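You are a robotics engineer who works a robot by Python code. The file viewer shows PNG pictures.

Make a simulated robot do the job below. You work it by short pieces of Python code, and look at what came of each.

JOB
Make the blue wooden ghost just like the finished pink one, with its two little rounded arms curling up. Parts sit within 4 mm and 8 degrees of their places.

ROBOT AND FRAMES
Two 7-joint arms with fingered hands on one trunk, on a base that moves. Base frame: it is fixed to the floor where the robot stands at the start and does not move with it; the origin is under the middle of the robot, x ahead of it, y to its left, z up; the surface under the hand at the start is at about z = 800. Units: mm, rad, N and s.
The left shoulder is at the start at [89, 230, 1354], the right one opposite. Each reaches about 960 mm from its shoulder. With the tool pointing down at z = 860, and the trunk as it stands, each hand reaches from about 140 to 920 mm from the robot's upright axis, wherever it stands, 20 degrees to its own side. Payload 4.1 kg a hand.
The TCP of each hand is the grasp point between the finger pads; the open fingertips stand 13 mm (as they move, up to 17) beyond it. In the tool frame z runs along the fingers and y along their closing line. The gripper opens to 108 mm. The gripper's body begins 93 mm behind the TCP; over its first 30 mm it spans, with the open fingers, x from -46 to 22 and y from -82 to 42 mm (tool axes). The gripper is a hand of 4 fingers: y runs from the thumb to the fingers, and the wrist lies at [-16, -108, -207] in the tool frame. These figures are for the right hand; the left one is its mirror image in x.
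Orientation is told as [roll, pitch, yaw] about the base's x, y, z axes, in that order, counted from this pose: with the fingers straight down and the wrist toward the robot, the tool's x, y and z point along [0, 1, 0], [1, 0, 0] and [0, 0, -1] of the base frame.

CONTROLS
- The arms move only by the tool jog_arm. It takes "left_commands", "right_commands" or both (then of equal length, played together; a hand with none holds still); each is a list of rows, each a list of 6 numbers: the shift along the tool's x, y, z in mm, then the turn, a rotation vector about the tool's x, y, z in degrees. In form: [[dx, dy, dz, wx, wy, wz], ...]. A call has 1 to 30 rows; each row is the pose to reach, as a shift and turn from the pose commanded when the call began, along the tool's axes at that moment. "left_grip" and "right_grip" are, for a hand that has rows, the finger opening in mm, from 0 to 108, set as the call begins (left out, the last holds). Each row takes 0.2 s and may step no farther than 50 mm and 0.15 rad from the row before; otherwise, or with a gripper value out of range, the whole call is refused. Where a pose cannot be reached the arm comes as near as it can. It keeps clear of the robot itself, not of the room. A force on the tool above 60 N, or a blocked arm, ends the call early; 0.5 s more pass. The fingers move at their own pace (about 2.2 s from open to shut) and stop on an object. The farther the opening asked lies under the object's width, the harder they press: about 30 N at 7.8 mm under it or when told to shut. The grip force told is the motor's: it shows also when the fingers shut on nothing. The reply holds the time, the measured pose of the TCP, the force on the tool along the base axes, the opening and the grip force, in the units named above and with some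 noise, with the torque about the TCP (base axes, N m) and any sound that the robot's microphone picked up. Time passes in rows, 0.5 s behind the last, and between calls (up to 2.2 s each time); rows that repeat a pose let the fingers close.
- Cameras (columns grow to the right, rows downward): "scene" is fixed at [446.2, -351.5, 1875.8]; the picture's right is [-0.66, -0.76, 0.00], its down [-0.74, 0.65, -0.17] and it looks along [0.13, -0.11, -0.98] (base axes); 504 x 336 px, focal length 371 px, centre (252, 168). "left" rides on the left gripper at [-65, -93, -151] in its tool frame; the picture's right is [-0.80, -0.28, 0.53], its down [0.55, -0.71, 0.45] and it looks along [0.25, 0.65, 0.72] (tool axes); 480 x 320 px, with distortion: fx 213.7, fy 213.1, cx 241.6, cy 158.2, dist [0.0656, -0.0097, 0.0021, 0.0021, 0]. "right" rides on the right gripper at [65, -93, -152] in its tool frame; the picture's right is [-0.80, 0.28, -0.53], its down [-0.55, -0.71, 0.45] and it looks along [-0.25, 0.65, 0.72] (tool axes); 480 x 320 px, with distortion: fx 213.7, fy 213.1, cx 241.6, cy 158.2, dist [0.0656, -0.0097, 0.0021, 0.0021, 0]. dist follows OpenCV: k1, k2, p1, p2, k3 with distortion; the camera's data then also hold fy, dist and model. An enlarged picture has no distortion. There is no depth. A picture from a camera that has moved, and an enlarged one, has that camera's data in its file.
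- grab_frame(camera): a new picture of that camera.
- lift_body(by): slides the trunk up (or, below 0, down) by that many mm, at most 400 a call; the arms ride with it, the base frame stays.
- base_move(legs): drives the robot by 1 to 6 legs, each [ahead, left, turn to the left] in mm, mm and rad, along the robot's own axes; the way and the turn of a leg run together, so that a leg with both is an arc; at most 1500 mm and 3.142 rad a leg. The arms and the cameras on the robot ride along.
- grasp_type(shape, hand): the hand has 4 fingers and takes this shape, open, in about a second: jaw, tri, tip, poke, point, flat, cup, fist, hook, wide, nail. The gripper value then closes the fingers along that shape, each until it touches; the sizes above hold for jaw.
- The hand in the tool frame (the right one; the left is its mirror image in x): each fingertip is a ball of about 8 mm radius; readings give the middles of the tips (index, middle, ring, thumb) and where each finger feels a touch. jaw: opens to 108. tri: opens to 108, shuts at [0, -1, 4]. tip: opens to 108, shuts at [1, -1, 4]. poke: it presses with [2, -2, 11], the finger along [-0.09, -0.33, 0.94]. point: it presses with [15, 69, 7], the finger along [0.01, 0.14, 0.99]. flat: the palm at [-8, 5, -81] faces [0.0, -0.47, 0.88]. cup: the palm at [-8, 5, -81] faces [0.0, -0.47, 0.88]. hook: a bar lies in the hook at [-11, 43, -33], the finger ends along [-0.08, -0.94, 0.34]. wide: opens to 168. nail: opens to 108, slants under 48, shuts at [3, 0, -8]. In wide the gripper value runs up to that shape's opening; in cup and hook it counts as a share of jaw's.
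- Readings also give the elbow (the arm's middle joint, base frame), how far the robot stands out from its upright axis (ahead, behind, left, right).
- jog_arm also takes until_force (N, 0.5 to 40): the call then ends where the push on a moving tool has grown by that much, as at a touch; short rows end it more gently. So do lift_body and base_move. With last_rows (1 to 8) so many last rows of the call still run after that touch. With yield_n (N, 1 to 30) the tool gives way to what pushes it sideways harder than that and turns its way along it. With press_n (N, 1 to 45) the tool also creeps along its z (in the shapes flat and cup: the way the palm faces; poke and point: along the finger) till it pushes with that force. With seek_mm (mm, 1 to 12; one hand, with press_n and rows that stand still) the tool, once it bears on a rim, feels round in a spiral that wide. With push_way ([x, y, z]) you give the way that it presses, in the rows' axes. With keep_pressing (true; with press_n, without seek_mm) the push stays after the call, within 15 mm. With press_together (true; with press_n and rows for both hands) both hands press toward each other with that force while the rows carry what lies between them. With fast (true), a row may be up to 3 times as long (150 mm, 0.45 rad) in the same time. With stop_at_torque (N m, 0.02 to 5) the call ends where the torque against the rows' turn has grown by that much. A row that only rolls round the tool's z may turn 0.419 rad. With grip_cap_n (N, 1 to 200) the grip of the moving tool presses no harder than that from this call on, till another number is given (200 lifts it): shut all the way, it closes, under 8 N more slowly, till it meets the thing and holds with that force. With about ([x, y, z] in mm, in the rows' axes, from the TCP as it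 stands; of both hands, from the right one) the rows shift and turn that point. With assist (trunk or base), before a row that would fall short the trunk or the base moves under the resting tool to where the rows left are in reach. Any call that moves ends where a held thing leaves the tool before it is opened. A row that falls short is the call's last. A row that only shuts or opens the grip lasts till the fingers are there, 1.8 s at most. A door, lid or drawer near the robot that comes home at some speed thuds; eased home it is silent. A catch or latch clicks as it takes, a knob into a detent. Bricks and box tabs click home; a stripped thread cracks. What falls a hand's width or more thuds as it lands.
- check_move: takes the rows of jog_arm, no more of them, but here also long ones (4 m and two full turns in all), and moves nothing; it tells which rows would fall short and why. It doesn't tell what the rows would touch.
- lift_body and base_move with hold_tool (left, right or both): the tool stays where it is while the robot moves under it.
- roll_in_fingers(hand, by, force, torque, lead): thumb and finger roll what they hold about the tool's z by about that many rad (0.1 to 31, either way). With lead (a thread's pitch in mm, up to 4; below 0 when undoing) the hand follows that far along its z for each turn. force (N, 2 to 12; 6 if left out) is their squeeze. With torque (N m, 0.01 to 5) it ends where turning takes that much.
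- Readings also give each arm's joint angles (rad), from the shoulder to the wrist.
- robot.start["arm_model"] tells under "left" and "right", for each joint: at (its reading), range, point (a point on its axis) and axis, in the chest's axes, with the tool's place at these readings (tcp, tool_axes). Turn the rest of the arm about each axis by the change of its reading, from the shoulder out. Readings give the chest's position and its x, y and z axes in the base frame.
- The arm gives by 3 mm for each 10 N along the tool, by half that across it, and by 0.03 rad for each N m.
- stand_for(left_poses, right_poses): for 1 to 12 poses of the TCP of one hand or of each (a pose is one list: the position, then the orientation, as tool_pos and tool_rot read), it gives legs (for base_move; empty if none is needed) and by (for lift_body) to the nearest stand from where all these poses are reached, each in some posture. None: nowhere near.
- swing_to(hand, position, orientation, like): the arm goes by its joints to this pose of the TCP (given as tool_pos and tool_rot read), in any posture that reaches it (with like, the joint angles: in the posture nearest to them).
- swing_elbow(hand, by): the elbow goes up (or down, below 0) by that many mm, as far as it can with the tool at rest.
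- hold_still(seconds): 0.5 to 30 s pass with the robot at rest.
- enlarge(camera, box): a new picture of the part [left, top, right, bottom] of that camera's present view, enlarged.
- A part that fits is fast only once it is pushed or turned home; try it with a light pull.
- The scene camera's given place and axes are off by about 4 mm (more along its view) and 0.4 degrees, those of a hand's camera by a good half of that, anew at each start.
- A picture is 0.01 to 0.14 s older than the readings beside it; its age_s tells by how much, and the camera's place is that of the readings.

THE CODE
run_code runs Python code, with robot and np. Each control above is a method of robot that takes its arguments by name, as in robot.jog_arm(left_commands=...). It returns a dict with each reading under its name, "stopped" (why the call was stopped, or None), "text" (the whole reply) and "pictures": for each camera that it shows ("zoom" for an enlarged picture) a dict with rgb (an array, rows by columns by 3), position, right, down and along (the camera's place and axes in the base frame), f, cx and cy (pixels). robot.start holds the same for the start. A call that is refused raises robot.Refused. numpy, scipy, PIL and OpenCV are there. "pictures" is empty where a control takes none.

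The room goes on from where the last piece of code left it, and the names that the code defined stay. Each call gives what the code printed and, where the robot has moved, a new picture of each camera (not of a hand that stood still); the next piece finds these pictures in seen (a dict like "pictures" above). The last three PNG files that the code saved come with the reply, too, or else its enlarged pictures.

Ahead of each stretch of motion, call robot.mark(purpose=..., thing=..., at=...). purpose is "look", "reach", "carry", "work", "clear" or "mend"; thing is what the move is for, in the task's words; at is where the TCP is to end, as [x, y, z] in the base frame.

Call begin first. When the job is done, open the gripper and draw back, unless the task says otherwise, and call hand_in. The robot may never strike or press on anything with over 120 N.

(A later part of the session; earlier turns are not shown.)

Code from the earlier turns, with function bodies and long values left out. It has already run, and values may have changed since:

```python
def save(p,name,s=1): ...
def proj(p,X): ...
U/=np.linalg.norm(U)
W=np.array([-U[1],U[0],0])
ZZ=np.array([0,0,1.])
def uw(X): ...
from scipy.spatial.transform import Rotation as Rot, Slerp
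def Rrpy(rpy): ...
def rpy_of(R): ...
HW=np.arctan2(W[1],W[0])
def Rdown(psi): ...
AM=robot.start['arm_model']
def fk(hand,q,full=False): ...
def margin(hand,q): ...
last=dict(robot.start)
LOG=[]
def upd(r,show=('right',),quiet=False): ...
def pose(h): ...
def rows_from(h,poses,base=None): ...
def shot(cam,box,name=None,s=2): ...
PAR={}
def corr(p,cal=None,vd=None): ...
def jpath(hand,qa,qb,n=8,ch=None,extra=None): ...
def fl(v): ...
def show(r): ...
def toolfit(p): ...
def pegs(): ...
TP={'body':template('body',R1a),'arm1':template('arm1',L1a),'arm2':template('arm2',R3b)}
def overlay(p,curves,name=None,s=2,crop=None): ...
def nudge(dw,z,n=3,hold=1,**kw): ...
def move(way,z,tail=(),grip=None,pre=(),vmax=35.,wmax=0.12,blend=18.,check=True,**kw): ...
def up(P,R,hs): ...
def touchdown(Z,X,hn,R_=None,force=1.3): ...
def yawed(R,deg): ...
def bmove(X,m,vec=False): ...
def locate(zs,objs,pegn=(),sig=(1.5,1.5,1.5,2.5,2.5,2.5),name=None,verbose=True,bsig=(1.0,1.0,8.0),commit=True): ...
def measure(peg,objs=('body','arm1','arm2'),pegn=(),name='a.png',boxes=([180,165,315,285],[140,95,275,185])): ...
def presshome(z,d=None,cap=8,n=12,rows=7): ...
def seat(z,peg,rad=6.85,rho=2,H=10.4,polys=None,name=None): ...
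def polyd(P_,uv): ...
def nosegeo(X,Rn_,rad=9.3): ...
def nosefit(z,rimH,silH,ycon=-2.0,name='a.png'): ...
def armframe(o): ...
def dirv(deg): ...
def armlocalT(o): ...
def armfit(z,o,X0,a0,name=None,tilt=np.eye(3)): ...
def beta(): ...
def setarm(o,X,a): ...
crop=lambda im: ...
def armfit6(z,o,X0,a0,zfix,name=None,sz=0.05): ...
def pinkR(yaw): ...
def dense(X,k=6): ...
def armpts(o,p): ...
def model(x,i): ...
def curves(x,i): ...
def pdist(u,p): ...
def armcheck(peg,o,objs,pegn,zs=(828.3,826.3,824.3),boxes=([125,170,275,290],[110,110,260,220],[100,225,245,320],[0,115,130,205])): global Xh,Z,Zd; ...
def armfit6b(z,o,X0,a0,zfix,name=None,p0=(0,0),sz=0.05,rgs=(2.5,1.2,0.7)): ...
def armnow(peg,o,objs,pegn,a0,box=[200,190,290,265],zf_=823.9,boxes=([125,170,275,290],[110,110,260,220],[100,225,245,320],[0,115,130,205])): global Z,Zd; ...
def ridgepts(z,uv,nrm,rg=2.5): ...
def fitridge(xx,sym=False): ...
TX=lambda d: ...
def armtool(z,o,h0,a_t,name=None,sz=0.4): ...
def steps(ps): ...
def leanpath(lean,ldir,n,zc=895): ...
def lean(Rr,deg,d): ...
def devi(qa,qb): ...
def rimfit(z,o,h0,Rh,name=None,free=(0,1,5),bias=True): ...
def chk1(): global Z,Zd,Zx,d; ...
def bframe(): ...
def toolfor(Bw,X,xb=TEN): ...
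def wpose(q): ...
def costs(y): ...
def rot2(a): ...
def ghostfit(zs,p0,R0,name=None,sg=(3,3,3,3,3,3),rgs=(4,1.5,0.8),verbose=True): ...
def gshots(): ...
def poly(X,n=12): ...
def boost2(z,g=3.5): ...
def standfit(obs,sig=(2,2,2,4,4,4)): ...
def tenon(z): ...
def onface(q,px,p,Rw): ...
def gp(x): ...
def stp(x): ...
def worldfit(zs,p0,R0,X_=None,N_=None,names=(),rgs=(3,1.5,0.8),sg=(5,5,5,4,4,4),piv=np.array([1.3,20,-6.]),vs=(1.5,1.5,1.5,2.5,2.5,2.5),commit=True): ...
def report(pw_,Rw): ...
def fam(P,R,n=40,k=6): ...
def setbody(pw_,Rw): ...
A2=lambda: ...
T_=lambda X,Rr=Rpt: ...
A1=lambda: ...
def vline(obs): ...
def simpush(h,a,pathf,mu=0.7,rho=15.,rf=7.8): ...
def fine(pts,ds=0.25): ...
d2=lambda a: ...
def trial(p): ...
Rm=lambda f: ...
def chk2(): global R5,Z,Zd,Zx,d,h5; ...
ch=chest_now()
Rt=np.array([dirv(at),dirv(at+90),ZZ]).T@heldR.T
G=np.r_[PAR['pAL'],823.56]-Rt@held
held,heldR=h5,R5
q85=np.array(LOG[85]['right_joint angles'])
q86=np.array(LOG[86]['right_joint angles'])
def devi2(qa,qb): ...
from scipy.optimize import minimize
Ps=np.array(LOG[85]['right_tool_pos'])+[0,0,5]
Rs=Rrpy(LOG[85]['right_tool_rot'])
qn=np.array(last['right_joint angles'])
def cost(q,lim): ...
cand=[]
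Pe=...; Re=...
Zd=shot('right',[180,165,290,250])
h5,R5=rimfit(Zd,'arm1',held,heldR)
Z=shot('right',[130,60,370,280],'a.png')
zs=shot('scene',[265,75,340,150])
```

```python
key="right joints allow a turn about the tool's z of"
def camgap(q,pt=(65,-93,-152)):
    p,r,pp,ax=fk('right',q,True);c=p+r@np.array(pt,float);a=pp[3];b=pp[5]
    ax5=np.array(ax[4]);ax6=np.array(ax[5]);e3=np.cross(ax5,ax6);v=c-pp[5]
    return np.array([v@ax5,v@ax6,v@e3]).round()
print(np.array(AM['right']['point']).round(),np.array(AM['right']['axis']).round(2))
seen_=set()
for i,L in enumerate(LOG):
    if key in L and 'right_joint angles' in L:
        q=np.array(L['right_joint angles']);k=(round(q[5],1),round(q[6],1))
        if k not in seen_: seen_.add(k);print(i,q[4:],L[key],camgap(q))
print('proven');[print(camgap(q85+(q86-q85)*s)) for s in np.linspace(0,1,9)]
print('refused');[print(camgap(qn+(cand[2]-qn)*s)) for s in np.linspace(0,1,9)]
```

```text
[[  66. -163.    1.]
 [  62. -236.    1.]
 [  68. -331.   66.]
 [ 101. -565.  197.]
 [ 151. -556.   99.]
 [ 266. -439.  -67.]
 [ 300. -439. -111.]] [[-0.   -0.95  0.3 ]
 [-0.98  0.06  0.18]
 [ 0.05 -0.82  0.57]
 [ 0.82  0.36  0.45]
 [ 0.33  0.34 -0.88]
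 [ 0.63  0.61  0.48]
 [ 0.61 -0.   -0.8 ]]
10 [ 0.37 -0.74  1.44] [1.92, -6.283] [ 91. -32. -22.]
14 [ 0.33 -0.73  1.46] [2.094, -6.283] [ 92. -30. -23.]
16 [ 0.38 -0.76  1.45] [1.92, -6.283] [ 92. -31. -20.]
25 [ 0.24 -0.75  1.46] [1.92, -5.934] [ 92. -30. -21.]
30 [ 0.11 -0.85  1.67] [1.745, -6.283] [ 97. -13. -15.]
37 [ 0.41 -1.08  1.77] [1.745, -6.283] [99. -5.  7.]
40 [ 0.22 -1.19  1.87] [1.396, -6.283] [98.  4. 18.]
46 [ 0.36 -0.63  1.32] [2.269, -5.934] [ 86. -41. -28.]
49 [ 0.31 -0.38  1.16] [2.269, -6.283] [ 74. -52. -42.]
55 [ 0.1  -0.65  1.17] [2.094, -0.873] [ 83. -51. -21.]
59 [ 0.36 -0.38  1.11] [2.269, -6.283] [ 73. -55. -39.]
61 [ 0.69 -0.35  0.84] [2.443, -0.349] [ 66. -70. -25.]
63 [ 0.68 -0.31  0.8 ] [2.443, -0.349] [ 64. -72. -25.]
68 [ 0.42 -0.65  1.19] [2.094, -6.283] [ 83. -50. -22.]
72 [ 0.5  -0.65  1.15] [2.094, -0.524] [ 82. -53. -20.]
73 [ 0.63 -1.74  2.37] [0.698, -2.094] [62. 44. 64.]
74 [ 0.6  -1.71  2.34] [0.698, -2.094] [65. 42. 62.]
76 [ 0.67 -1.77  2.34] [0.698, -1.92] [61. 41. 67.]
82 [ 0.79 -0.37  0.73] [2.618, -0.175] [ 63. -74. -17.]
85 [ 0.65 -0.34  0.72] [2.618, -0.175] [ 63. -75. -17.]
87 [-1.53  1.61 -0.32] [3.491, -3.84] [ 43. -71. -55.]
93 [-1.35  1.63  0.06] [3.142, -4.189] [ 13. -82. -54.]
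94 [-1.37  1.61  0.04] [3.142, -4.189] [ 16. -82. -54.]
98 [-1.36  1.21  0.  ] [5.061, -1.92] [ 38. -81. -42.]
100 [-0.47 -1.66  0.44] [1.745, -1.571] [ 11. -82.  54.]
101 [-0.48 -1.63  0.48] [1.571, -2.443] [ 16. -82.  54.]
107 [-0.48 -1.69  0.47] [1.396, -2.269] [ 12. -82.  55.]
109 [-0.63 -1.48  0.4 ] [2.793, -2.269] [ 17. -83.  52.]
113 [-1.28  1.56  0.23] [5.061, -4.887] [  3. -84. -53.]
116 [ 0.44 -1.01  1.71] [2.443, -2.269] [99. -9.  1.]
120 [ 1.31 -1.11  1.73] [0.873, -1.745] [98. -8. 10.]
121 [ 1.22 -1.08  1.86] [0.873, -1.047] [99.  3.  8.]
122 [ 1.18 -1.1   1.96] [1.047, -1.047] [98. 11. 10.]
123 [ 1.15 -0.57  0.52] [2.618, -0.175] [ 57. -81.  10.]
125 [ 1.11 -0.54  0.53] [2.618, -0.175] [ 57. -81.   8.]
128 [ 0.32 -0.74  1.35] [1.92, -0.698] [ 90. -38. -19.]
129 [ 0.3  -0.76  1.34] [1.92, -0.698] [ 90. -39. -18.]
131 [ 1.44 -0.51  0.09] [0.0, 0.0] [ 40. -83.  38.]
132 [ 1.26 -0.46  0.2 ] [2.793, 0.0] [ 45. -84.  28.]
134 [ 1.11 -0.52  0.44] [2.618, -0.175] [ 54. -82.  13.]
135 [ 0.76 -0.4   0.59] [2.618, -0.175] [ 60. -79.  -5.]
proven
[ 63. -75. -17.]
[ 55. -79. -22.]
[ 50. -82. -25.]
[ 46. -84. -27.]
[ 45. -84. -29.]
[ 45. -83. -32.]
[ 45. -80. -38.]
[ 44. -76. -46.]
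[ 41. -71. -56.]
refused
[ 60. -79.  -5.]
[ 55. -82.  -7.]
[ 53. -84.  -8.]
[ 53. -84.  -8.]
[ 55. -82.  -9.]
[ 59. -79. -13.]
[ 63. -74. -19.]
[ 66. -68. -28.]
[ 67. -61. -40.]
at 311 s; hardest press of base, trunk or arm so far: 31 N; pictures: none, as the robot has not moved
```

```python
import linecache
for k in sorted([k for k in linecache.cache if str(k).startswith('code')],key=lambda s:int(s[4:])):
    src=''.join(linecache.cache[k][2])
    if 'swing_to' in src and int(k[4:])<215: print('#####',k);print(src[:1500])
for i in (97,98,99,100,108,109,110,111,113,114,115,116):
    L=LOG[i];print(i,L['t'],L['right_joint angles'],uw(np.array(L['right_tool_pos'])),L.get('chest position'))
print(LOG[85].get('chest position'),last['chest position'])
```

```text
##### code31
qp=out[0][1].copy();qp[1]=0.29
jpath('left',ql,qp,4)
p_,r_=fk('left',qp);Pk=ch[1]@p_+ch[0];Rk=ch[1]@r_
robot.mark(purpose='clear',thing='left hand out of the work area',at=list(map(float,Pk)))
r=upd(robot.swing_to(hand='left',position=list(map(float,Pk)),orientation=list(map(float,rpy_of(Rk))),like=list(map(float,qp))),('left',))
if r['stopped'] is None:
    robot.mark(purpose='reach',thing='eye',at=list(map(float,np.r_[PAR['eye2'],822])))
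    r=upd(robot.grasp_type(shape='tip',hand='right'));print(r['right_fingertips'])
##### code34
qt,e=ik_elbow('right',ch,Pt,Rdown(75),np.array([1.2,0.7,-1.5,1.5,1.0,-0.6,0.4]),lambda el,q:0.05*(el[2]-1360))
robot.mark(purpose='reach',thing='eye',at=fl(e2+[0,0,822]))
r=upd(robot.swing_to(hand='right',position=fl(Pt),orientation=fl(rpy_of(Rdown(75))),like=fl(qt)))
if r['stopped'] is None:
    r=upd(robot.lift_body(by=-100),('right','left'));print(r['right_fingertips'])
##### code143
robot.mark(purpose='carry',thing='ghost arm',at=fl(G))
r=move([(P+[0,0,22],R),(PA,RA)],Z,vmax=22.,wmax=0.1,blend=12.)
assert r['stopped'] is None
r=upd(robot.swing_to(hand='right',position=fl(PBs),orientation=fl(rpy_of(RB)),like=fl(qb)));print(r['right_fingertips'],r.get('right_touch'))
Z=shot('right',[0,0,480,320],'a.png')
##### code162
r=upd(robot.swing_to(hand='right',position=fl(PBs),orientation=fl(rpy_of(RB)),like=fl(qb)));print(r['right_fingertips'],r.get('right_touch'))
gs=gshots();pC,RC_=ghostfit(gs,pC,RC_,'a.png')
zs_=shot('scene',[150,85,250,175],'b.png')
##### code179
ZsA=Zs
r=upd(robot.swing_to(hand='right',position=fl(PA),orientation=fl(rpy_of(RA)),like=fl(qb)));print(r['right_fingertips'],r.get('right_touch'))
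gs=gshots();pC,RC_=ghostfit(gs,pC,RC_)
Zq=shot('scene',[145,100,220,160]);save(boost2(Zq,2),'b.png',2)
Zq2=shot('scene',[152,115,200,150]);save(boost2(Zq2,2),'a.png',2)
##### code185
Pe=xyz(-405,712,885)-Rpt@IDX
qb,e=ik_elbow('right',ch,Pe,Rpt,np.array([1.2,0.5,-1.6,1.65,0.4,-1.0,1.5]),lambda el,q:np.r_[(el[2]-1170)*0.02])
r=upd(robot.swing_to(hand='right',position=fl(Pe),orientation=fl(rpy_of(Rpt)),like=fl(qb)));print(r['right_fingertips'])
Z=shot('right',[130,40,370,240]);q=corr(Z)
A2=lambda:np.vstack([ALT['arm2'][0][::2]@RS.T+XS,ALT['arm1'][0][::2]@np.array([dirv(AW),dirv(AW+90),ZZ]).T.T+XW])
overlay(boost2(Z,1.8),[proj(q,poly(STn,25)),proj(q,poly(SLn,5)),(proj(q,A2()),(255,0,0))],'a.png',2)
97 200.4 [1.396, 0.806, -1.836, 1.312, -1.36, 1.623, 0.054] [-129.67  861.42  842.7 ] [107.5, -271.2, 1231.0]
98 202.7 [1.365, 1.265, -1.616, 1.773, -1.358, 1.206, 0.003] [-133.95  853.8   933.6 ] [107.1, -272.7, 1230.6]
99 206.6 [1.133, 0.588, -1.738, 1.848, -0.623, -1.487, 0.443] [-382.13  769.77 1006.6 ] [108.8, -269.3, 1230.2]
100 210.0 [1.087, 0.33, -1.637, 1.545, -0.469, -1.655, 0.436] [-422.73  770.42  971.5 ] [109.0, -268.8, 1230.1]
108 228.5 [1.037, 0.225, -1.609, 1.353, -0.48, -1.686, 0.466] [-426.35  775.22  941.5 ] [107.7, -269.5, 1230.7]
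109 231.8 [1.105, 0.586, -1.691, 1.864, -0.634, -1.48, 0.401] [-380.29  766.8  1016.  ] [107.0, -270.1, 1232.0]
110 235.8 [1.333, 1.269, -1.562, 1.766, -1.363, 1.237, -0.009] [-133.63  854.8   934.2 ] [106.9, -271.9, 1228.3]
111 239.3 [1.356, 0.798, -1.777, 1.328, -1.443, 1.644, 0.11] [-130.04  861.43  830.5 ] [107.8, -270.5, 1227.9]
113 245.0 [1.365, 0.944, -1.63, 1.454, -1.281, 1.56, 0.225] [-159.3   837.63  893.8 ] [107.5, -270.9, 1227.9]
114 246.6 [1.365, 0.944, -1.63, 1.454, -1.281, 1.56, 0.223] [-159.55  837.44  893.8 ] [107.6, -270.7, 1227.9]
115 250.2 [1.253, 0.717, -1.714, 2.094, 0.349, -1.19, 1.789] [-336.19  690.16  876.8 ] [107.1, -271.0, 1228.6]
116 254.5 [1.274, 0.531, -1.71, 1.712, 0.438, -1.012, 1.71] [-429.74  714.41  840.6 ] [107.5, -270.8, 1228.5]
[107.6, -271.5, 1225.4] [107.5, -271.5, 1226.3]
at 311 s; hardest press of base, trunk or arm so far: 31 N; pictures: none, as the robot has not moved
```

```python
print(robot.check_move(right_commands=[[0,0,0,0,0,-a] for a in (8,16,24,32,40)])['text'])
Pe,Re=wpose(q86)
print(robot.check_move(right_commands=rows_from('right',[(Pe,Re)]))['text'])
print(robot.stand_for(right_poses=[fl(np.r_[Pe,rpy_of(Re)])]))
```

```text
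every row is in reach
right fingertips at the last pose, as now bent (base frame): [[701.0, -582.0, 882.0], [720.0, -585.0, 886.0], [716.0, -626.0, 953.0], [699.0, -645.0, 883.0]]
right hand would fall short: row 1 (row 1: joint 6, 7 at its end (1 is at the shoulder); short by 8.0 mm and 0.367 rad; another posture of the arm reaches the last pose; with assist the robot looks for a place from which the rows are in reach)
right fingertips at the last pose, as now bent (base frame): [[627.0, -644.0, 878.0], [612.0, -631.0, 882.0], [628.0, -605.0, 955.0], [663.0, -594.0, 890.0]]
{'stopped': None, 'text': 'legs: []\nby: 0.0', 'legs': [], 'by': 0.0, 'pictures': {}}
at 311 s; hardest press of base, trunk or arm so far: 31 N; pictures: scene
```

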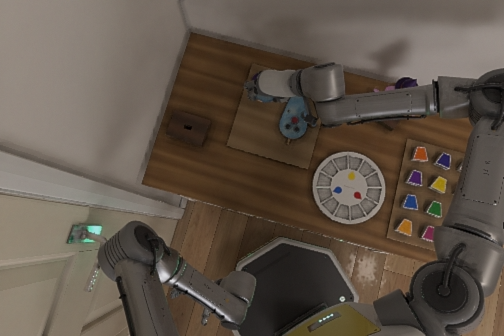

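```python
Pc,Rc=pose('right')
for sg in (1,-1):
    ps=[(Pc+(Pe-Pc)*k/20,Rdown(92+sg*10*k)) for k in range(1,21)]
    print(sg,robot.check_move(right_commands=rows_from('right',ps))['text'][:900],'\n')
```

```text
1 right hand would fall short: row 18, 19, 20 (row 18: joint 6, 7 at its end (1 is at the shoulder); short by 3.0 mm and 0.646 rad; another posture of the arm reaches the last pose; with assist the robot looks for a place from which the rows are in reach)
right fingertips at the last pose, as now bent (base frame): [[633.0, -648.0, 883.0], [616.0, -638.0, 883.0], [621.0, -598.0, 951.0], [656.0, -590.0, 886.0]] 

-1 right hand would fall short: row 16, 17, 18, 19 (row 16: joint 6, 7 at its end (1 is at the shoulder); short by 6.0 mm and 0.209 rad; another posture of the arm reaches the last pose; with assist the robot looks for a place from which the rows are in reach)
right fingertips at the last pose, as now bent (base frame): [[617.0, -637.0, 882.0], [609.0, -618.0, 883.0], [639.0, -591.0, 952.0], [671.0, -607.0, 886.0]]
at 311 s; hardest press of base, trunk or arm so far: 31 N; pictures: scene
```

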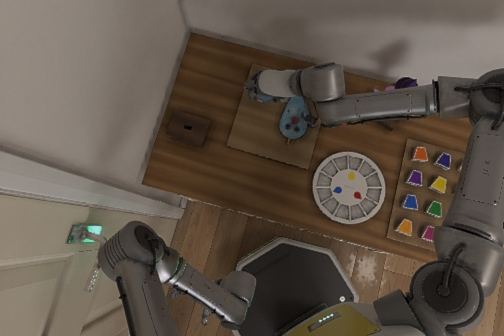

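```python
Pc,Rc=pose('right');P_n,R_n=wpose(qn);off=Pc-P_n
for nm,q_ in (('q86',q86),('c0',cand[0]),('c2',cand[2])):
    ps=[(wpose(qn+(q_-qn)*s)[0]+off*(1-s),wpose(qn+(q_-qn)*s)[1]) for s in np.linspace(0,1,27)[1:]]+[(G+[0,0,30],Rt),(G,Rt)]
    a=[np.degrees(Rot.from_matrix(ps[i][1].T@ps[i+1][1]).magnitude()) for i in range(25)]
    print(nm,'max step deg %.1f'%max(a),robot.check_move(right_commands=rows_from('right',ps))['text'][:600],'\n')
```

```text
q86 max step deg 8.2 every row is in reach
right fingertips at the last pose, as now bent (base frame): [[643.0, -673.0, 831.0], [626.0, -663.0, 832.0], [634.0, -622.0, 899.0], [668.0, -616.0, 833.0]] 

c0 max step deg 8.1 every row is in reach
right fingertips at the last pose, as now bent (base frame): [[643.0, -673.0, 831.0], [626.0, -663.0, 832.0], [634.0, -622.0, 899.0], [668.0, -616.0, 833.0]] 

c2 max step deg 7.5 right hand would fall short: row 27, 28 (row 27: the arm would meet the robot's body; short by 1.0 mm and 0.279 rad; another posture of the arm reaches the last pose; with assist the robot looks for a place from which the rows are in reach)
right fingertips at the last pose, as now bent (base frame): [[643.0, -673.0, 831.0], [626.0, -663.0, 832.0], [634.0, -622.0, 899.0], [668.0, -616.0, 833.0]]
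at 311 s; hardest press of base, trunk or arm so far: 31 N; pictures: scene
```

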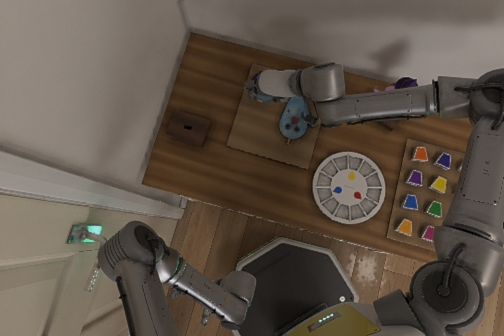

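```python
held,heldR=h5,R5
at=180+beta()+24.4; Rt=np.array([dirv(at),dirv(at+90),ZZ]).T@heldR.T; G=np.r_[PAR['pAL'],823.56]-Rt@held
ps=[(wpose(qn+(q86-qn)*s)[0]+off*(1-s),wpose(qn+(q86-qn)*s)[1]) for s in np.r_[0.015,np.linspace(0.045,1,25)]]
Pl,Rl=ps[-1];sl=Slerp([0,1],Rot.from_matrix([Rl,Rt]))
ps+=[(Pl+(G+[0,0,20]-Pl)*a+[0,0,b],sl(c_).as_matrix()) for a,b,c_ in ((0.4,6,0.45),(0.75,5,0.8),(0.94,2,0.97),(1,0,1))]
rows=rows_from('right',ps)
print(max(np.degrees(Rot.from_matrix(ps[i][1].T@ps[i+1][1]).magnitude()) for i in range(29)),max(np.linalg.norm(ps[i][0]-ps[i+1][0]) for i in range(29)))
c=robot.check_move(right_commands=rows+rows_from('right',[(G,Rt)])[:0]);print(c['text'])
if 'every row' in c['text']:
    robot.mark(purpose='mend',thing='left arm of the ghost: carry it to its peg',at=fl(G+[0,0,20]))
    r=upd(robot.jog_arm(right_commands=rows));show(r)
    Z=shot('right',[130,60,370,280],'a.png')
```

```text
8.476778973860737 26.919203930724663
every row is in reach
right fingertips at the last pose, as now bent (base frame): [[643.0, -673.0, 851.0], [625.0, -663.0, 852.0], [634.0, -622.0, 919.0], [668.0, -616.0, 853.0]]
t 318.2 stopped: None
  right uwz [-171.89  901.68  855.9 ] rp [-0.06 -0.4 ] psi -70.3 F [ 0.05 -0.64 -0.7 ] M [-0.01  0.02  0.02] w 45.9 gf 2.0
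   q [ 1.61  0.67 -2.17  1.24 -1.33  1.44 -0.36] elb [ -20.  845. 1287.]
  extra {'right_touch': [[5.6, 23.3, 4.8], [-6.3, 24.6, 3.6], None, [-2.8, -25.6, 3.0]], "right joints allow a turn about the tool's z of": [5.76, -3.665], 'hardest press of base, trunk or arm so far': '31 N', 'stops so far': 2}
   cam-tool uwz [-171.24  902.08  855.44] rp [-0.1  -0.32] psi -70.17 tips [9.7, 27.4, 4.0] [-2.5, -33.5, 2.1]
at 318 s; hardest press of base, trunk or arm so far: 31 N; pictures: scene, right, a.png
```

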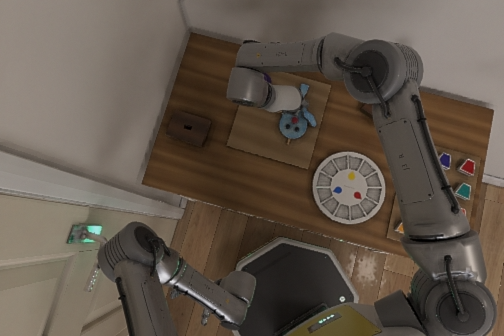

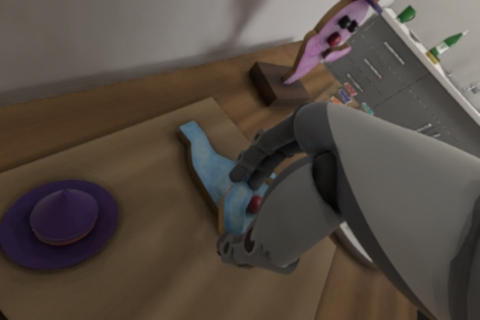

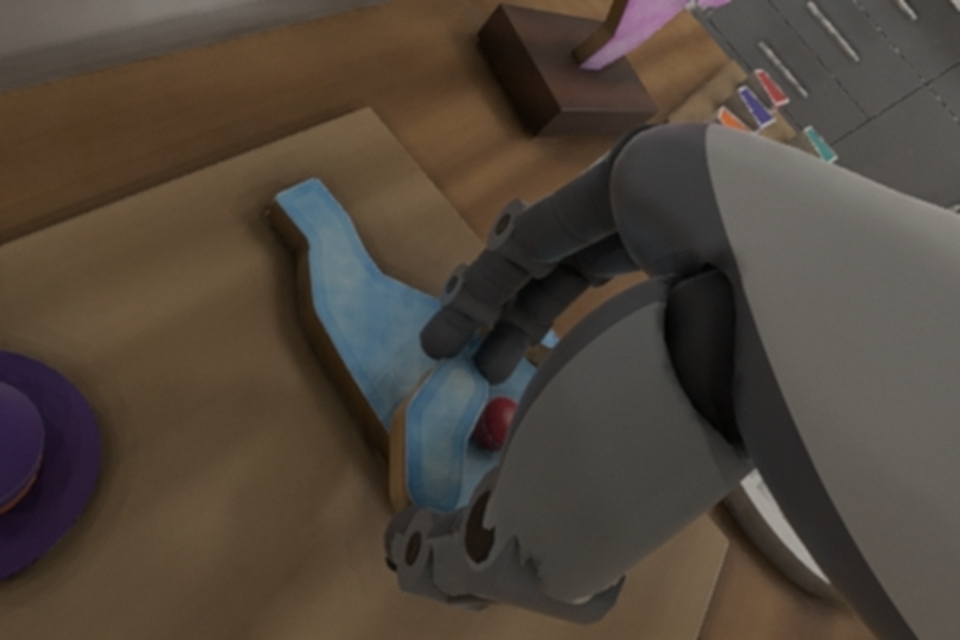

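```python
zs=shot('scene',[270,78,330,148]);save(boost2(zs,1.8),'c.png',2)
q=corr(zs);overlay(boost2(zs,1.5),[proj(q,TP['body'][0][::2])]+[proj(q,X[::3]) for X in pegs()],'a.png',2)
chk1()
```

```text
locate: n {'body': 407} rms mm 0.14 d [ 3.56 -1.73  0.92  2.28 -5.75  1.93] bias -0.18 body moved [-0.38  0.03] mrad -3.0
rim n 92 med px 0.11 held [-1.99 15.54 12.4 ] rot [-0.    0.    0.17] bias -0.19
held - peg top (u,w,z) [ 1.77  1.82 16.37]
chord 202.5346404327015 target 201.9545079644822
at 318 s; hardest press of base, trunk or arm so far: 31 N; pictures: c.png, a.png, b.png
```

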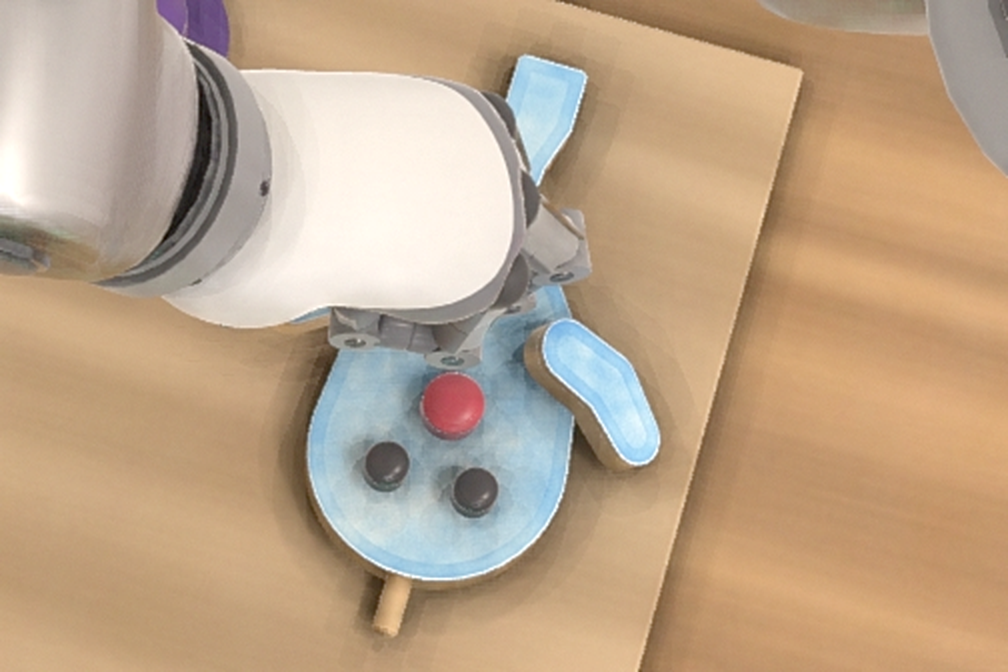

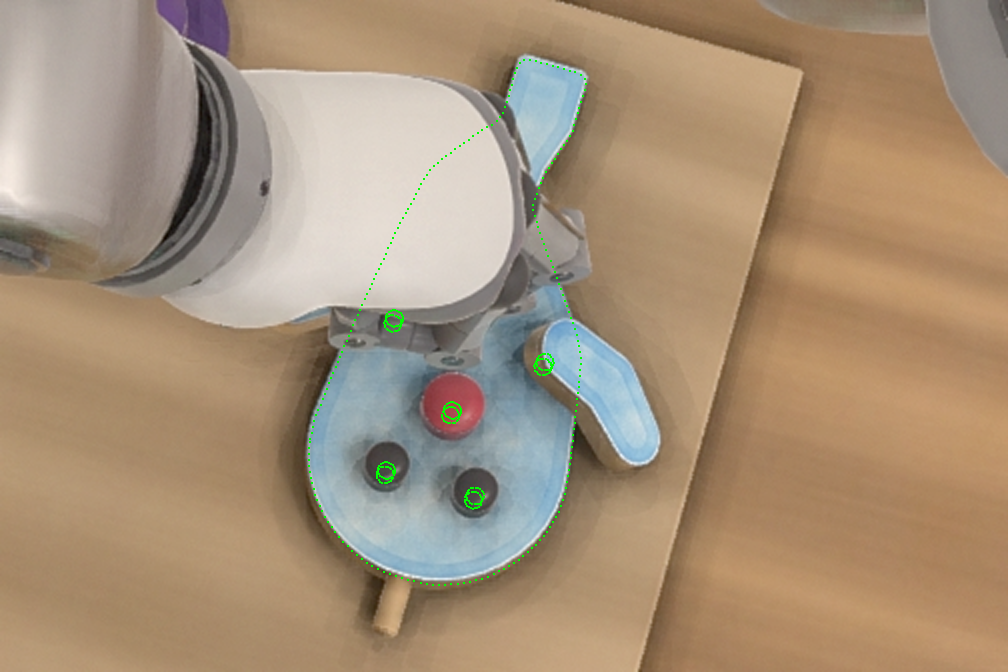

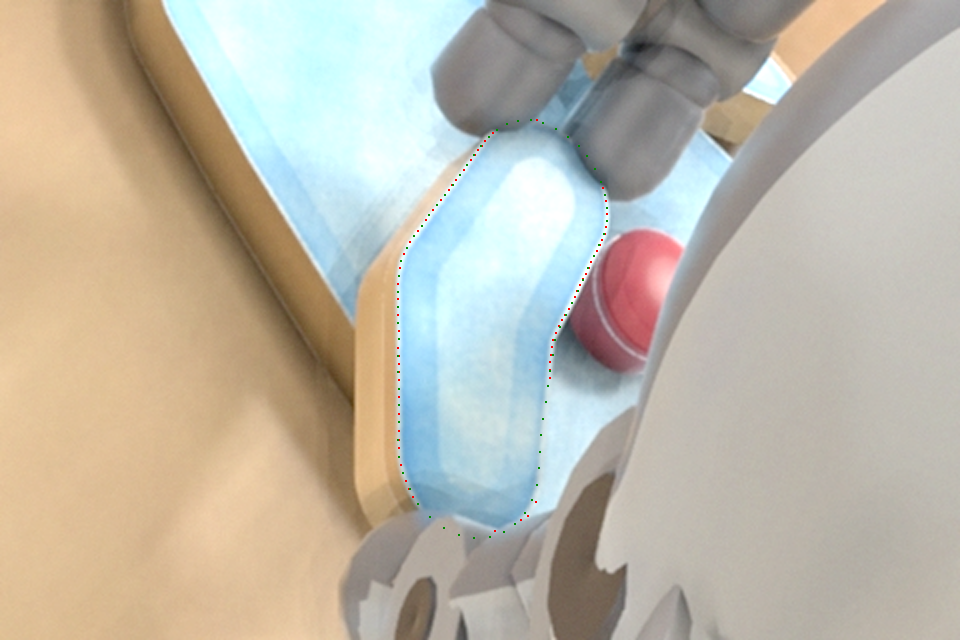

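```python
held,heldR=rimfit(Zd,'arm1',held,heldR)
at=180+beta()+24.4; Rt=np.array([dirv(at),dirv(at+90),ZZ]).T@heldR.T; G=np.r_[PAR['pAL'],823.56]-Rt@held
robot.mark(purpose='mend',thing='left arm of the ghost onto its peg',at=fl(G))
r=move([],Z,pre=up(G,Rt,[18,14,10.5,8,6.5,5.4,4.7,4.0,3.3,2.6,1.9,1.2,0.5,-0.2,-1,-1.5]),check=False,until_force=1.6)
chk1()
```

```text
rim n 92 med px 0.11 held [-1.99 15.54 12.4 ] rot [-0.    0.    0.17] bias -0.19
t 321.5 stopped: stopped in row 14 (right hand): the force on the tool changed by as much as was asked; the commanded pose now lies on the row's line, as far along as the tool got
  right uwz [-173.15  899.14  836.6 ] rp [-0.23 -1.55] psi -70.9 F [0.15 0.75 0.7 ] M [ 0.02 -0.02 -0.03] w 44.4 gf 2.2
   q [ 1.58  0.63 -2.17  1.2  -1.33  1.44 -0.36] elb [ -30.  841. 1271.]
  extra {'right_touch': [[6.5, 23.3, 5.5], [-5.9, 24.7, 4.7], None, [-3.1, -26.6, 3.6]], "right joints allow a turn about the tool's z of": [5.76, -3.84], 'hardest press of base, trunk or arm so far': '31 N', 'stops so far': 2, 'stopped in row 14 (right hand)': "the force on the tool changed by as much as was asked; the commanded pose now lies on the row's line, as far along as the tool got"}
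   cam-tool uwz [-173.9   898.6   837.21] rp [-0.41 -1.47] psi -70.71 tips [9.7, 27.4, 4.0] [-2.9, -33.5, 3.0]
locate: n {'body': 402} rms mm 0.13 d [ 2.75 -3.09  1.41 -0.04 -6.31  2.11] bias -0.14 body moved [-0.45 -0.02] mrad 0.8
rim n 105 med px 0.32 held [-2.68 16.12 12.4 ] rot [ 0.    0.   -1.34] bias -0.23
held - peg top (u,w,z) [ 0.1  -0.72 -1.85]
chord 200.5859843910569 target 202.00171050557222
at 321 s; hardest press of base, trunk or arm so far: 31 N; pictures: scene, right, b.png
```

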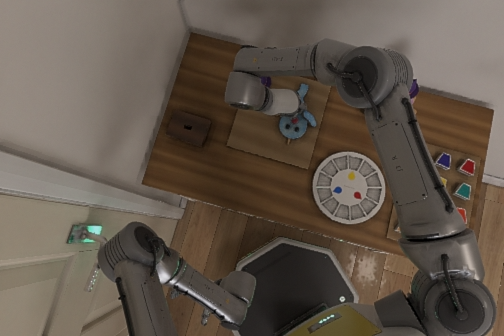

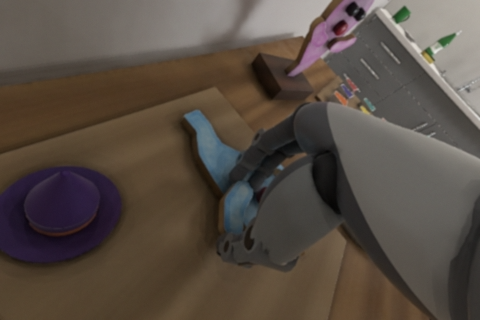

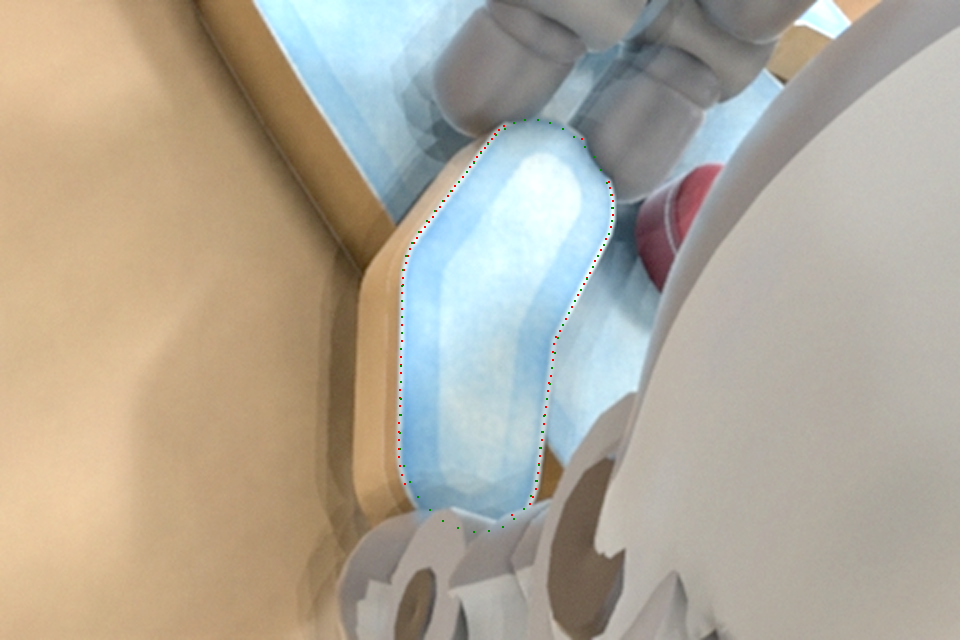

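```python
Pc,Rc=toolfit(Z)
dl=Rc.T@(0.9*U+0.5*W)
rows=[[dl[0]*f,dl[1]*f,0,0,0,0] for f in (0.4,0.8,1,1)]+[[dl[0]+0.5*np.cos(a),dl[1]+0.5*np.sin(a),0,0,0,0] for a in np.linspace(0,2*np.pi,7)[:-1]]+[[dl[0],dl[1],0,0,0,0]]*2
r=upd(robot.jog_arm(right_commands=[fl(x) for x in rows],press_n=1));show(r)
chk1()
```

```text
t 324.0 stopped: None
  right uwz [-172.46  898.91  833.5 ] rp [-0.17 -1.38] psi -70.8 F [ 0.09  0.3  -0.5 ] M [-0.01 -0.    0.  ] w 44.0 gf 2.3
   q [ 1.57  0.63 -2.17  1.19 -1.33  1.44 -0.36] elb [ -28.  844. 1267.]
  extra {'right_touch': [[5.7, 23.3, 5.2], [-6.2, 25.3, 5.4], None, [-2.8, -26.0, 3.9]], "right joints allow a turn about the tool's z of": [5.76, -3.84], 'hardest press of base, trunk or arm so far': '31 N', 'stops so far': 2}
   cam-tool uwz [-172.18  899.53  834.51] rp [-0.27 -1.45] psi -70.74 tips [9.7, 27.4, 4.0] [-2.9, -33.5, 3.0]
locate: n {'body': 397} rms mm 0.10 d [ 1.59 -2.12  0.57 -0.36 -3.68  0.93] bias -0.13 body moved [-0.3  -0.05] mrad 0.0
rim n 106 med px 0.34 held [-2.49 15.57 12.4 ] rot [-0.    0.   -0.95] bias -0.27
held - peg top (u,w,z) [ 0.71 -0.1  -4.77]
chord 200.92528788537197 target 202.00396292917654
at 324 s; hardest press of base, trunk or arm so far: 31 N; pictures: scene, right, b.png
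```

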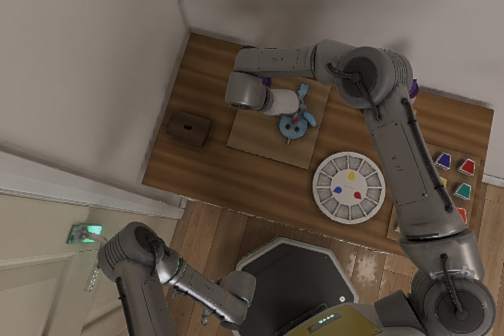

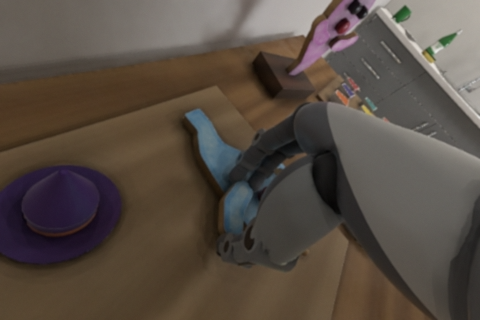

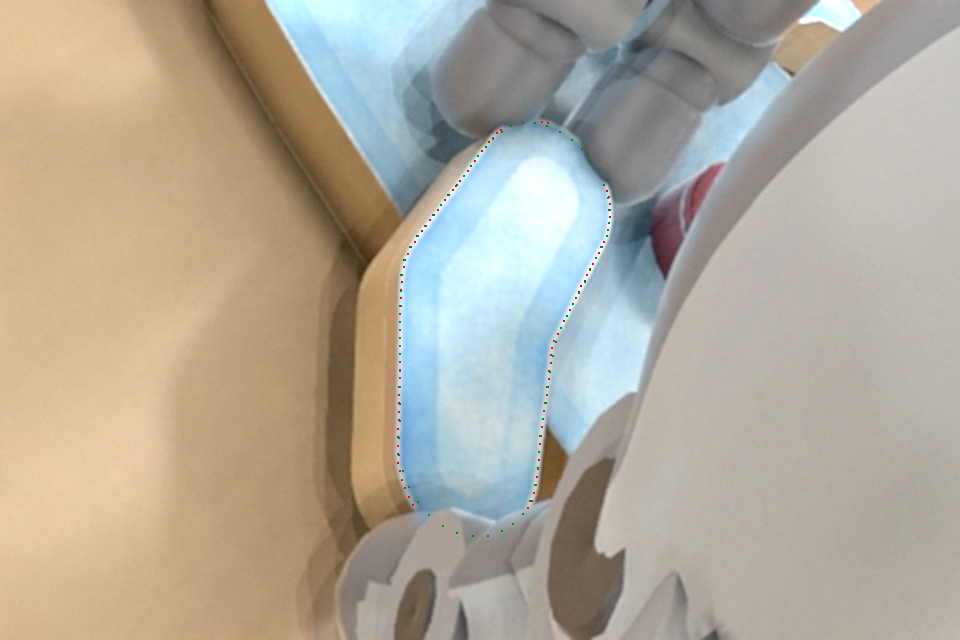

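```python
robot.mark(purpose='work',thing='left arm of the ghost, press onto its peg',at=fl(pose('right')[0]-[0,0,2]))
r=upd(robot.jog_arm(right_commands=[[0,0,0,0,0,-0.4],[0,0,0,0,0,-0.8]]+[[0,0,0,-2.4*f,0,-0.8] for f in (.25,.5,.75,1,1)],about=[0,28,8],press_n=10,right_grip=0,grip_cap_n=8));show(r)
chk1()
```

```text
t 325.9 stopped: None
  right uwz [-171.81  899.68  830.9 ] rp [-0.34 -3.5 ] psi -70.3 F [ 0.29 -1.17  9.2 ] M [ 0.03 -0.09 -0.02] w 44.0 gf 7.8
   q [ 1.57  0.6  -2.18  1.16 -1.34  1.47 -0.37] elb [ -38.  838. 1261.]
  extra {'right_touch': [[11.0, 25.3, 8.8], [-7.6, 25.6, 7.8], None, [-2.6, -25.6, 3.1]], "right joints allow a turn about the tool's z of": [5.934, -3.665], 'heard': 'snap', 'hardest press of base, trunk or arm so far': '31 N', 'stops so far': 2}
   cam-tool uwz [-172.05  898.12  831.22] rp [-0.58 -3.5 ] psi -70.30 tips [10.2, 27.3, 4.6] [-3.5, -32.0, 2.7]
locate: n {'body': 396} rms mm 0.13 d [ 1.36 -3.07 -0.57 -0.42 -5.77  2.61] bias -0.10 body moved [-0.17 -0.09] mrad 1.6
rim n 102 med px 0.30 held [-2.8  17.27 12.4 ] rot [-0.   -0.    1.47] bias -0.14
held - peg top (u,w,z) [ 0.62  0.02 -6.58]
chord 203.7662693350072 target 202.0940878970459
at 326 s; hardest press of base, trunk or arm so far: 31 N; pictures: scene, b.png
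```

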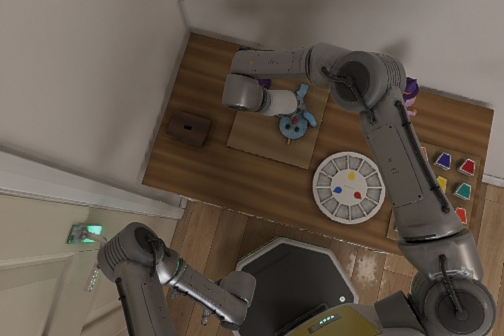

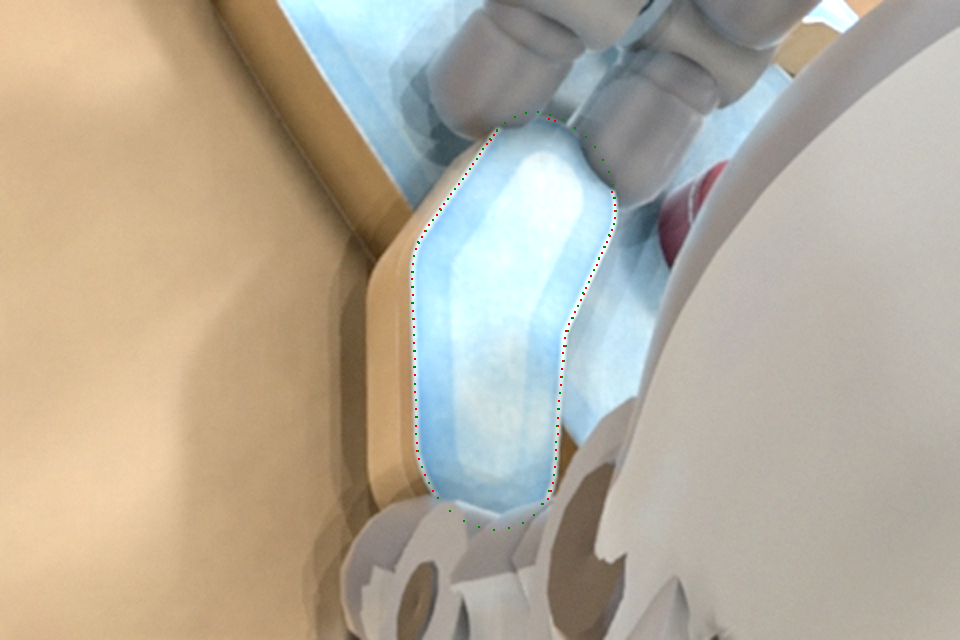

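```python
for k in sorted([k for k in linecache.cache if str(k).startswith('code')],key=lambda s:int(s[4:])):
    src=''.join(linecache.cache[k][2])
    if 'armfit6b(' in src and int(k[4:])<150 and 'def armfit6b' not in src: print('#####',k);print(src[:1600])
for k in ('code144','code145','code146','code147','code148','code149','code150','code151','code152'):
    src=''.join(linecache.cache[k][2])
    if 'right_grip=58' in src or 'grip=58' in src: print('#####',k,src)
zs=shot('scene',[296,103,324,131]);save(boost2(zs,1.8),'a.png',2)
```

```text
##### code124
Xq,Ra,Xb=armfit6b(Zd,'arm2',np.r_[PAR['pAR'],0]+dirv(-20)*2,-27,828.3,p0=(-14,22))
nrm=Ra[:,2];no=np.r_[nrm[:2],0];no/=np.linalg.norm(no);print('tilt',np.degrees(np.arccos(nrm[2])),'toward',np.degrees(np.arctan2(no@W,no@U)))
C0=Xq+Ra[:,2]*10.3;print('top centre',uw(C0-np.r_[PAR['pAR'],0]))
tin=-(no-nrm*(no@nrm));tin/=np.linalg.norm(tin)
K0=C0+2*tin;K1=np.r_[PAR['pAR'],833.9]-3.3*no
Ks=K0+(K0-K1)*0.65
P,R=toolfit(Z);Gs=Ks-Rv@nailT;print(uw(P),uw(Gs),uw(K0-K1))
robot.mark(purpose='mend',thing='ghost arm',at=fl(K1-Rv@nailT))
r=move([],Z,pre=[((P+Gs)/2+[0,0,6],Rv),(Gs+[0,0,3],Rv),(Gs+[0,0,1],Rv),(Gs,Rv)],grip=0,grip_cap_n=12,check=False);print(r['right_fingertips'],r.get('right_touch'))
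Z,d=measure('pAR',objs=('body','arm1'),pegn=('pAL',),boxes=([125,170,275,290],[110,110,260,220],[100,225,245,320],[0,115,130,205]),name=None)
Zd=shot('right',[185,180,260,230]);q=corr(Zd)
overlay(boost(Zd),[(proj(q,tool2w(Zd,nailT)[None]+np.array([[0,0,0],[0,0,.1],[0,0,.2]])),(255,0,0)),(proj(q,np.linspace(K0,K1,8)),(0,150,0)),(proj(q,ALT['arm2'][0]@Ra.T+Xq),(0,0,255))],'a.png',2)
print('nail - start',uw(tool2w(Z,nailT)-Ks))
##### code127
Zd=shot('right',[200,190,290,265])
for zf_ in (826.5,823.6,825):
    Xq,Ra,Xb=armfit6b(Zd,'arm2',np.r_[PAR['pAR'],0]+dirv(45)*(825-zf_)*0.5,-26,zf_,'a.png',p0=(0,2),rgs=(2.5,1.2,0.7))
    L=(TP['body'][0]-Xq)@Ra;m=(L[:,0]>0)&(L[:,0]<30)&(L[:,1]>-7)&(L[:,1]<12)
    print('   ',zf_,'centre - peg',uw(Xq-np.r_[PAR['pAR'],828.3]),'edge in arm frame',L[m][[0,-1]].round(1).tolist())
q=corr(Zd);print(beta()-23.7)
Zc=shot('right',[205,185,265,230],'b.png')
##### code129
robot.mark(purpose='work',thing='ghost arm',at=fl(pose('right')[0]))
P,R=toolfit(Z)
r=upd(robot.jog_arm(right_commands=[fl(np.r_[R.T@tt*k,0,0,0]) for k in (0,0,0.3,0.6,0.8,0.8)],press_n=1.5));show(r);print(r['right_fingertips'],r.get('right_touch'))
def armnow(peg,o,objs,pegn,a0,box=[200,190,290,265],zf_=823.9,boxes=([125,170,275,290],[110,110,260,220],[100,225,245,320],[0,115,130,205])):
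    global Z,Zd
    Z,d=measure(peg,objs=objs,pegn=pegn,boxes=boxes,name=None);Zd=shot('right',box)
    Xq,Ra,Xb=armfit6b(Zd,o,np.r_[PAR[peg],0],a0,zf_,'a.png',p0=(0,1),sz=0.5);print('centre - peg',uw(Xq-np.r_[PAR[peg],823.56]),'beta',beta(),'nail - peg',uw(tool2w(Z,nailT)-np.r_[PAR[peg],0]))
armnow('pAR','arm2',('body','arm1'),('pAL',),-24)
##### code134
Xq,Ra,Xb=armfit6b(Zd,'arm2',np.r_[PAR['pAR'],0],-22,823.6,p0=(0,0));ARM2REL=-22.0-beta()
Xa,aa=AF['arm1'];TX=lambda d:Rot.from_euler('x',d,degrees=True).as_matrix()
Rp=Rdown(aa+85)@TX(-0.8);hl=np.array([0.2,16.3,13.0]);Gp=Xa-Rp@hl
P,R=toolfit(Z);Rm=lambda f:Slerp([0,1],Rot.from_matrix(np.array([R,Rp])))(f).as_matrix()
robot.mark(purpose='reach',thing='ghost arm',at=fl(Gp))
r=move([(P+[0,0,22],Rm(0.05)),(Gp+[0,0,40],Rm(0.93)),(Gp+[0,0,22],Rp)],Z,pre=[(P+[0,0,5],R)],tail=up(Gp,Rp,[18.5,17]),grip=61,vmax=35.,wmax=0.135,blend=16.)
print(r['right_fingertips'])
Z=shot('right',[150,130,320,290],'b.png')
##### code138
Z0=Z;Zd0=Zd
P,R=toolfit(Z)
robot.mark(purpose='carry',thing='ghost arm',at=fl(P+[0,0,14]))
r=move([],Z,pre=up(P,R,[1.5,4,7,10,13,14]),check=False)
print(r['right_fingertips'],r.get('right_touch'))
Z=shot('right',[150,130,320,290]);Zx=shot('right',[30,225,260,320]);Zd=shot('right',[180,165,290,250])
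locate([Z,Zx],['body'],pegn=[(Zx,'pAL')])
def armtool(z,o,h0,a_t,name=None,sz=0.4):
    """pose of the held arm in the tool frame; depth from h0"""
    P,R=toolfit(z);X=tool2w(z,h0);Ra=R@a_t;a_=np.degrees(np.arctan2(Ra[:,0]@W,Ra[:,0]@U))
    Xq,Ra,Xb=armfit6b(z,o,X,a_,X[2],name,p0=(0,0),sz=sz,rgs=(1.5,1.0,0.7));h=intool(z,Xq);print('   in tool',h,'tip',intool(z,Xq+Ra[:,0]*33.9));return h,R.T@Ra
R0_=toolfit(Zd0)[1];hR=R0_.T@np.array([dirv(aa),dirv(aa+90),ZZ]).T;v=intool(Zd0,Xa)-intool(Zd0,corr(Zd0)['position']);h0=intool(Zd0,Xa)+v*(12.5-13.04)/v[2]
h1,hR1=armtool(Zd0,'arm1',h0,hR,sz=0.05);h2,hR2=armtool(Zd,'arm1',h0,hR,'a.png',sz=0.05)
at 326 s; hardest press of base, trunk or arm so far: 31 N; pictures: a.png
```

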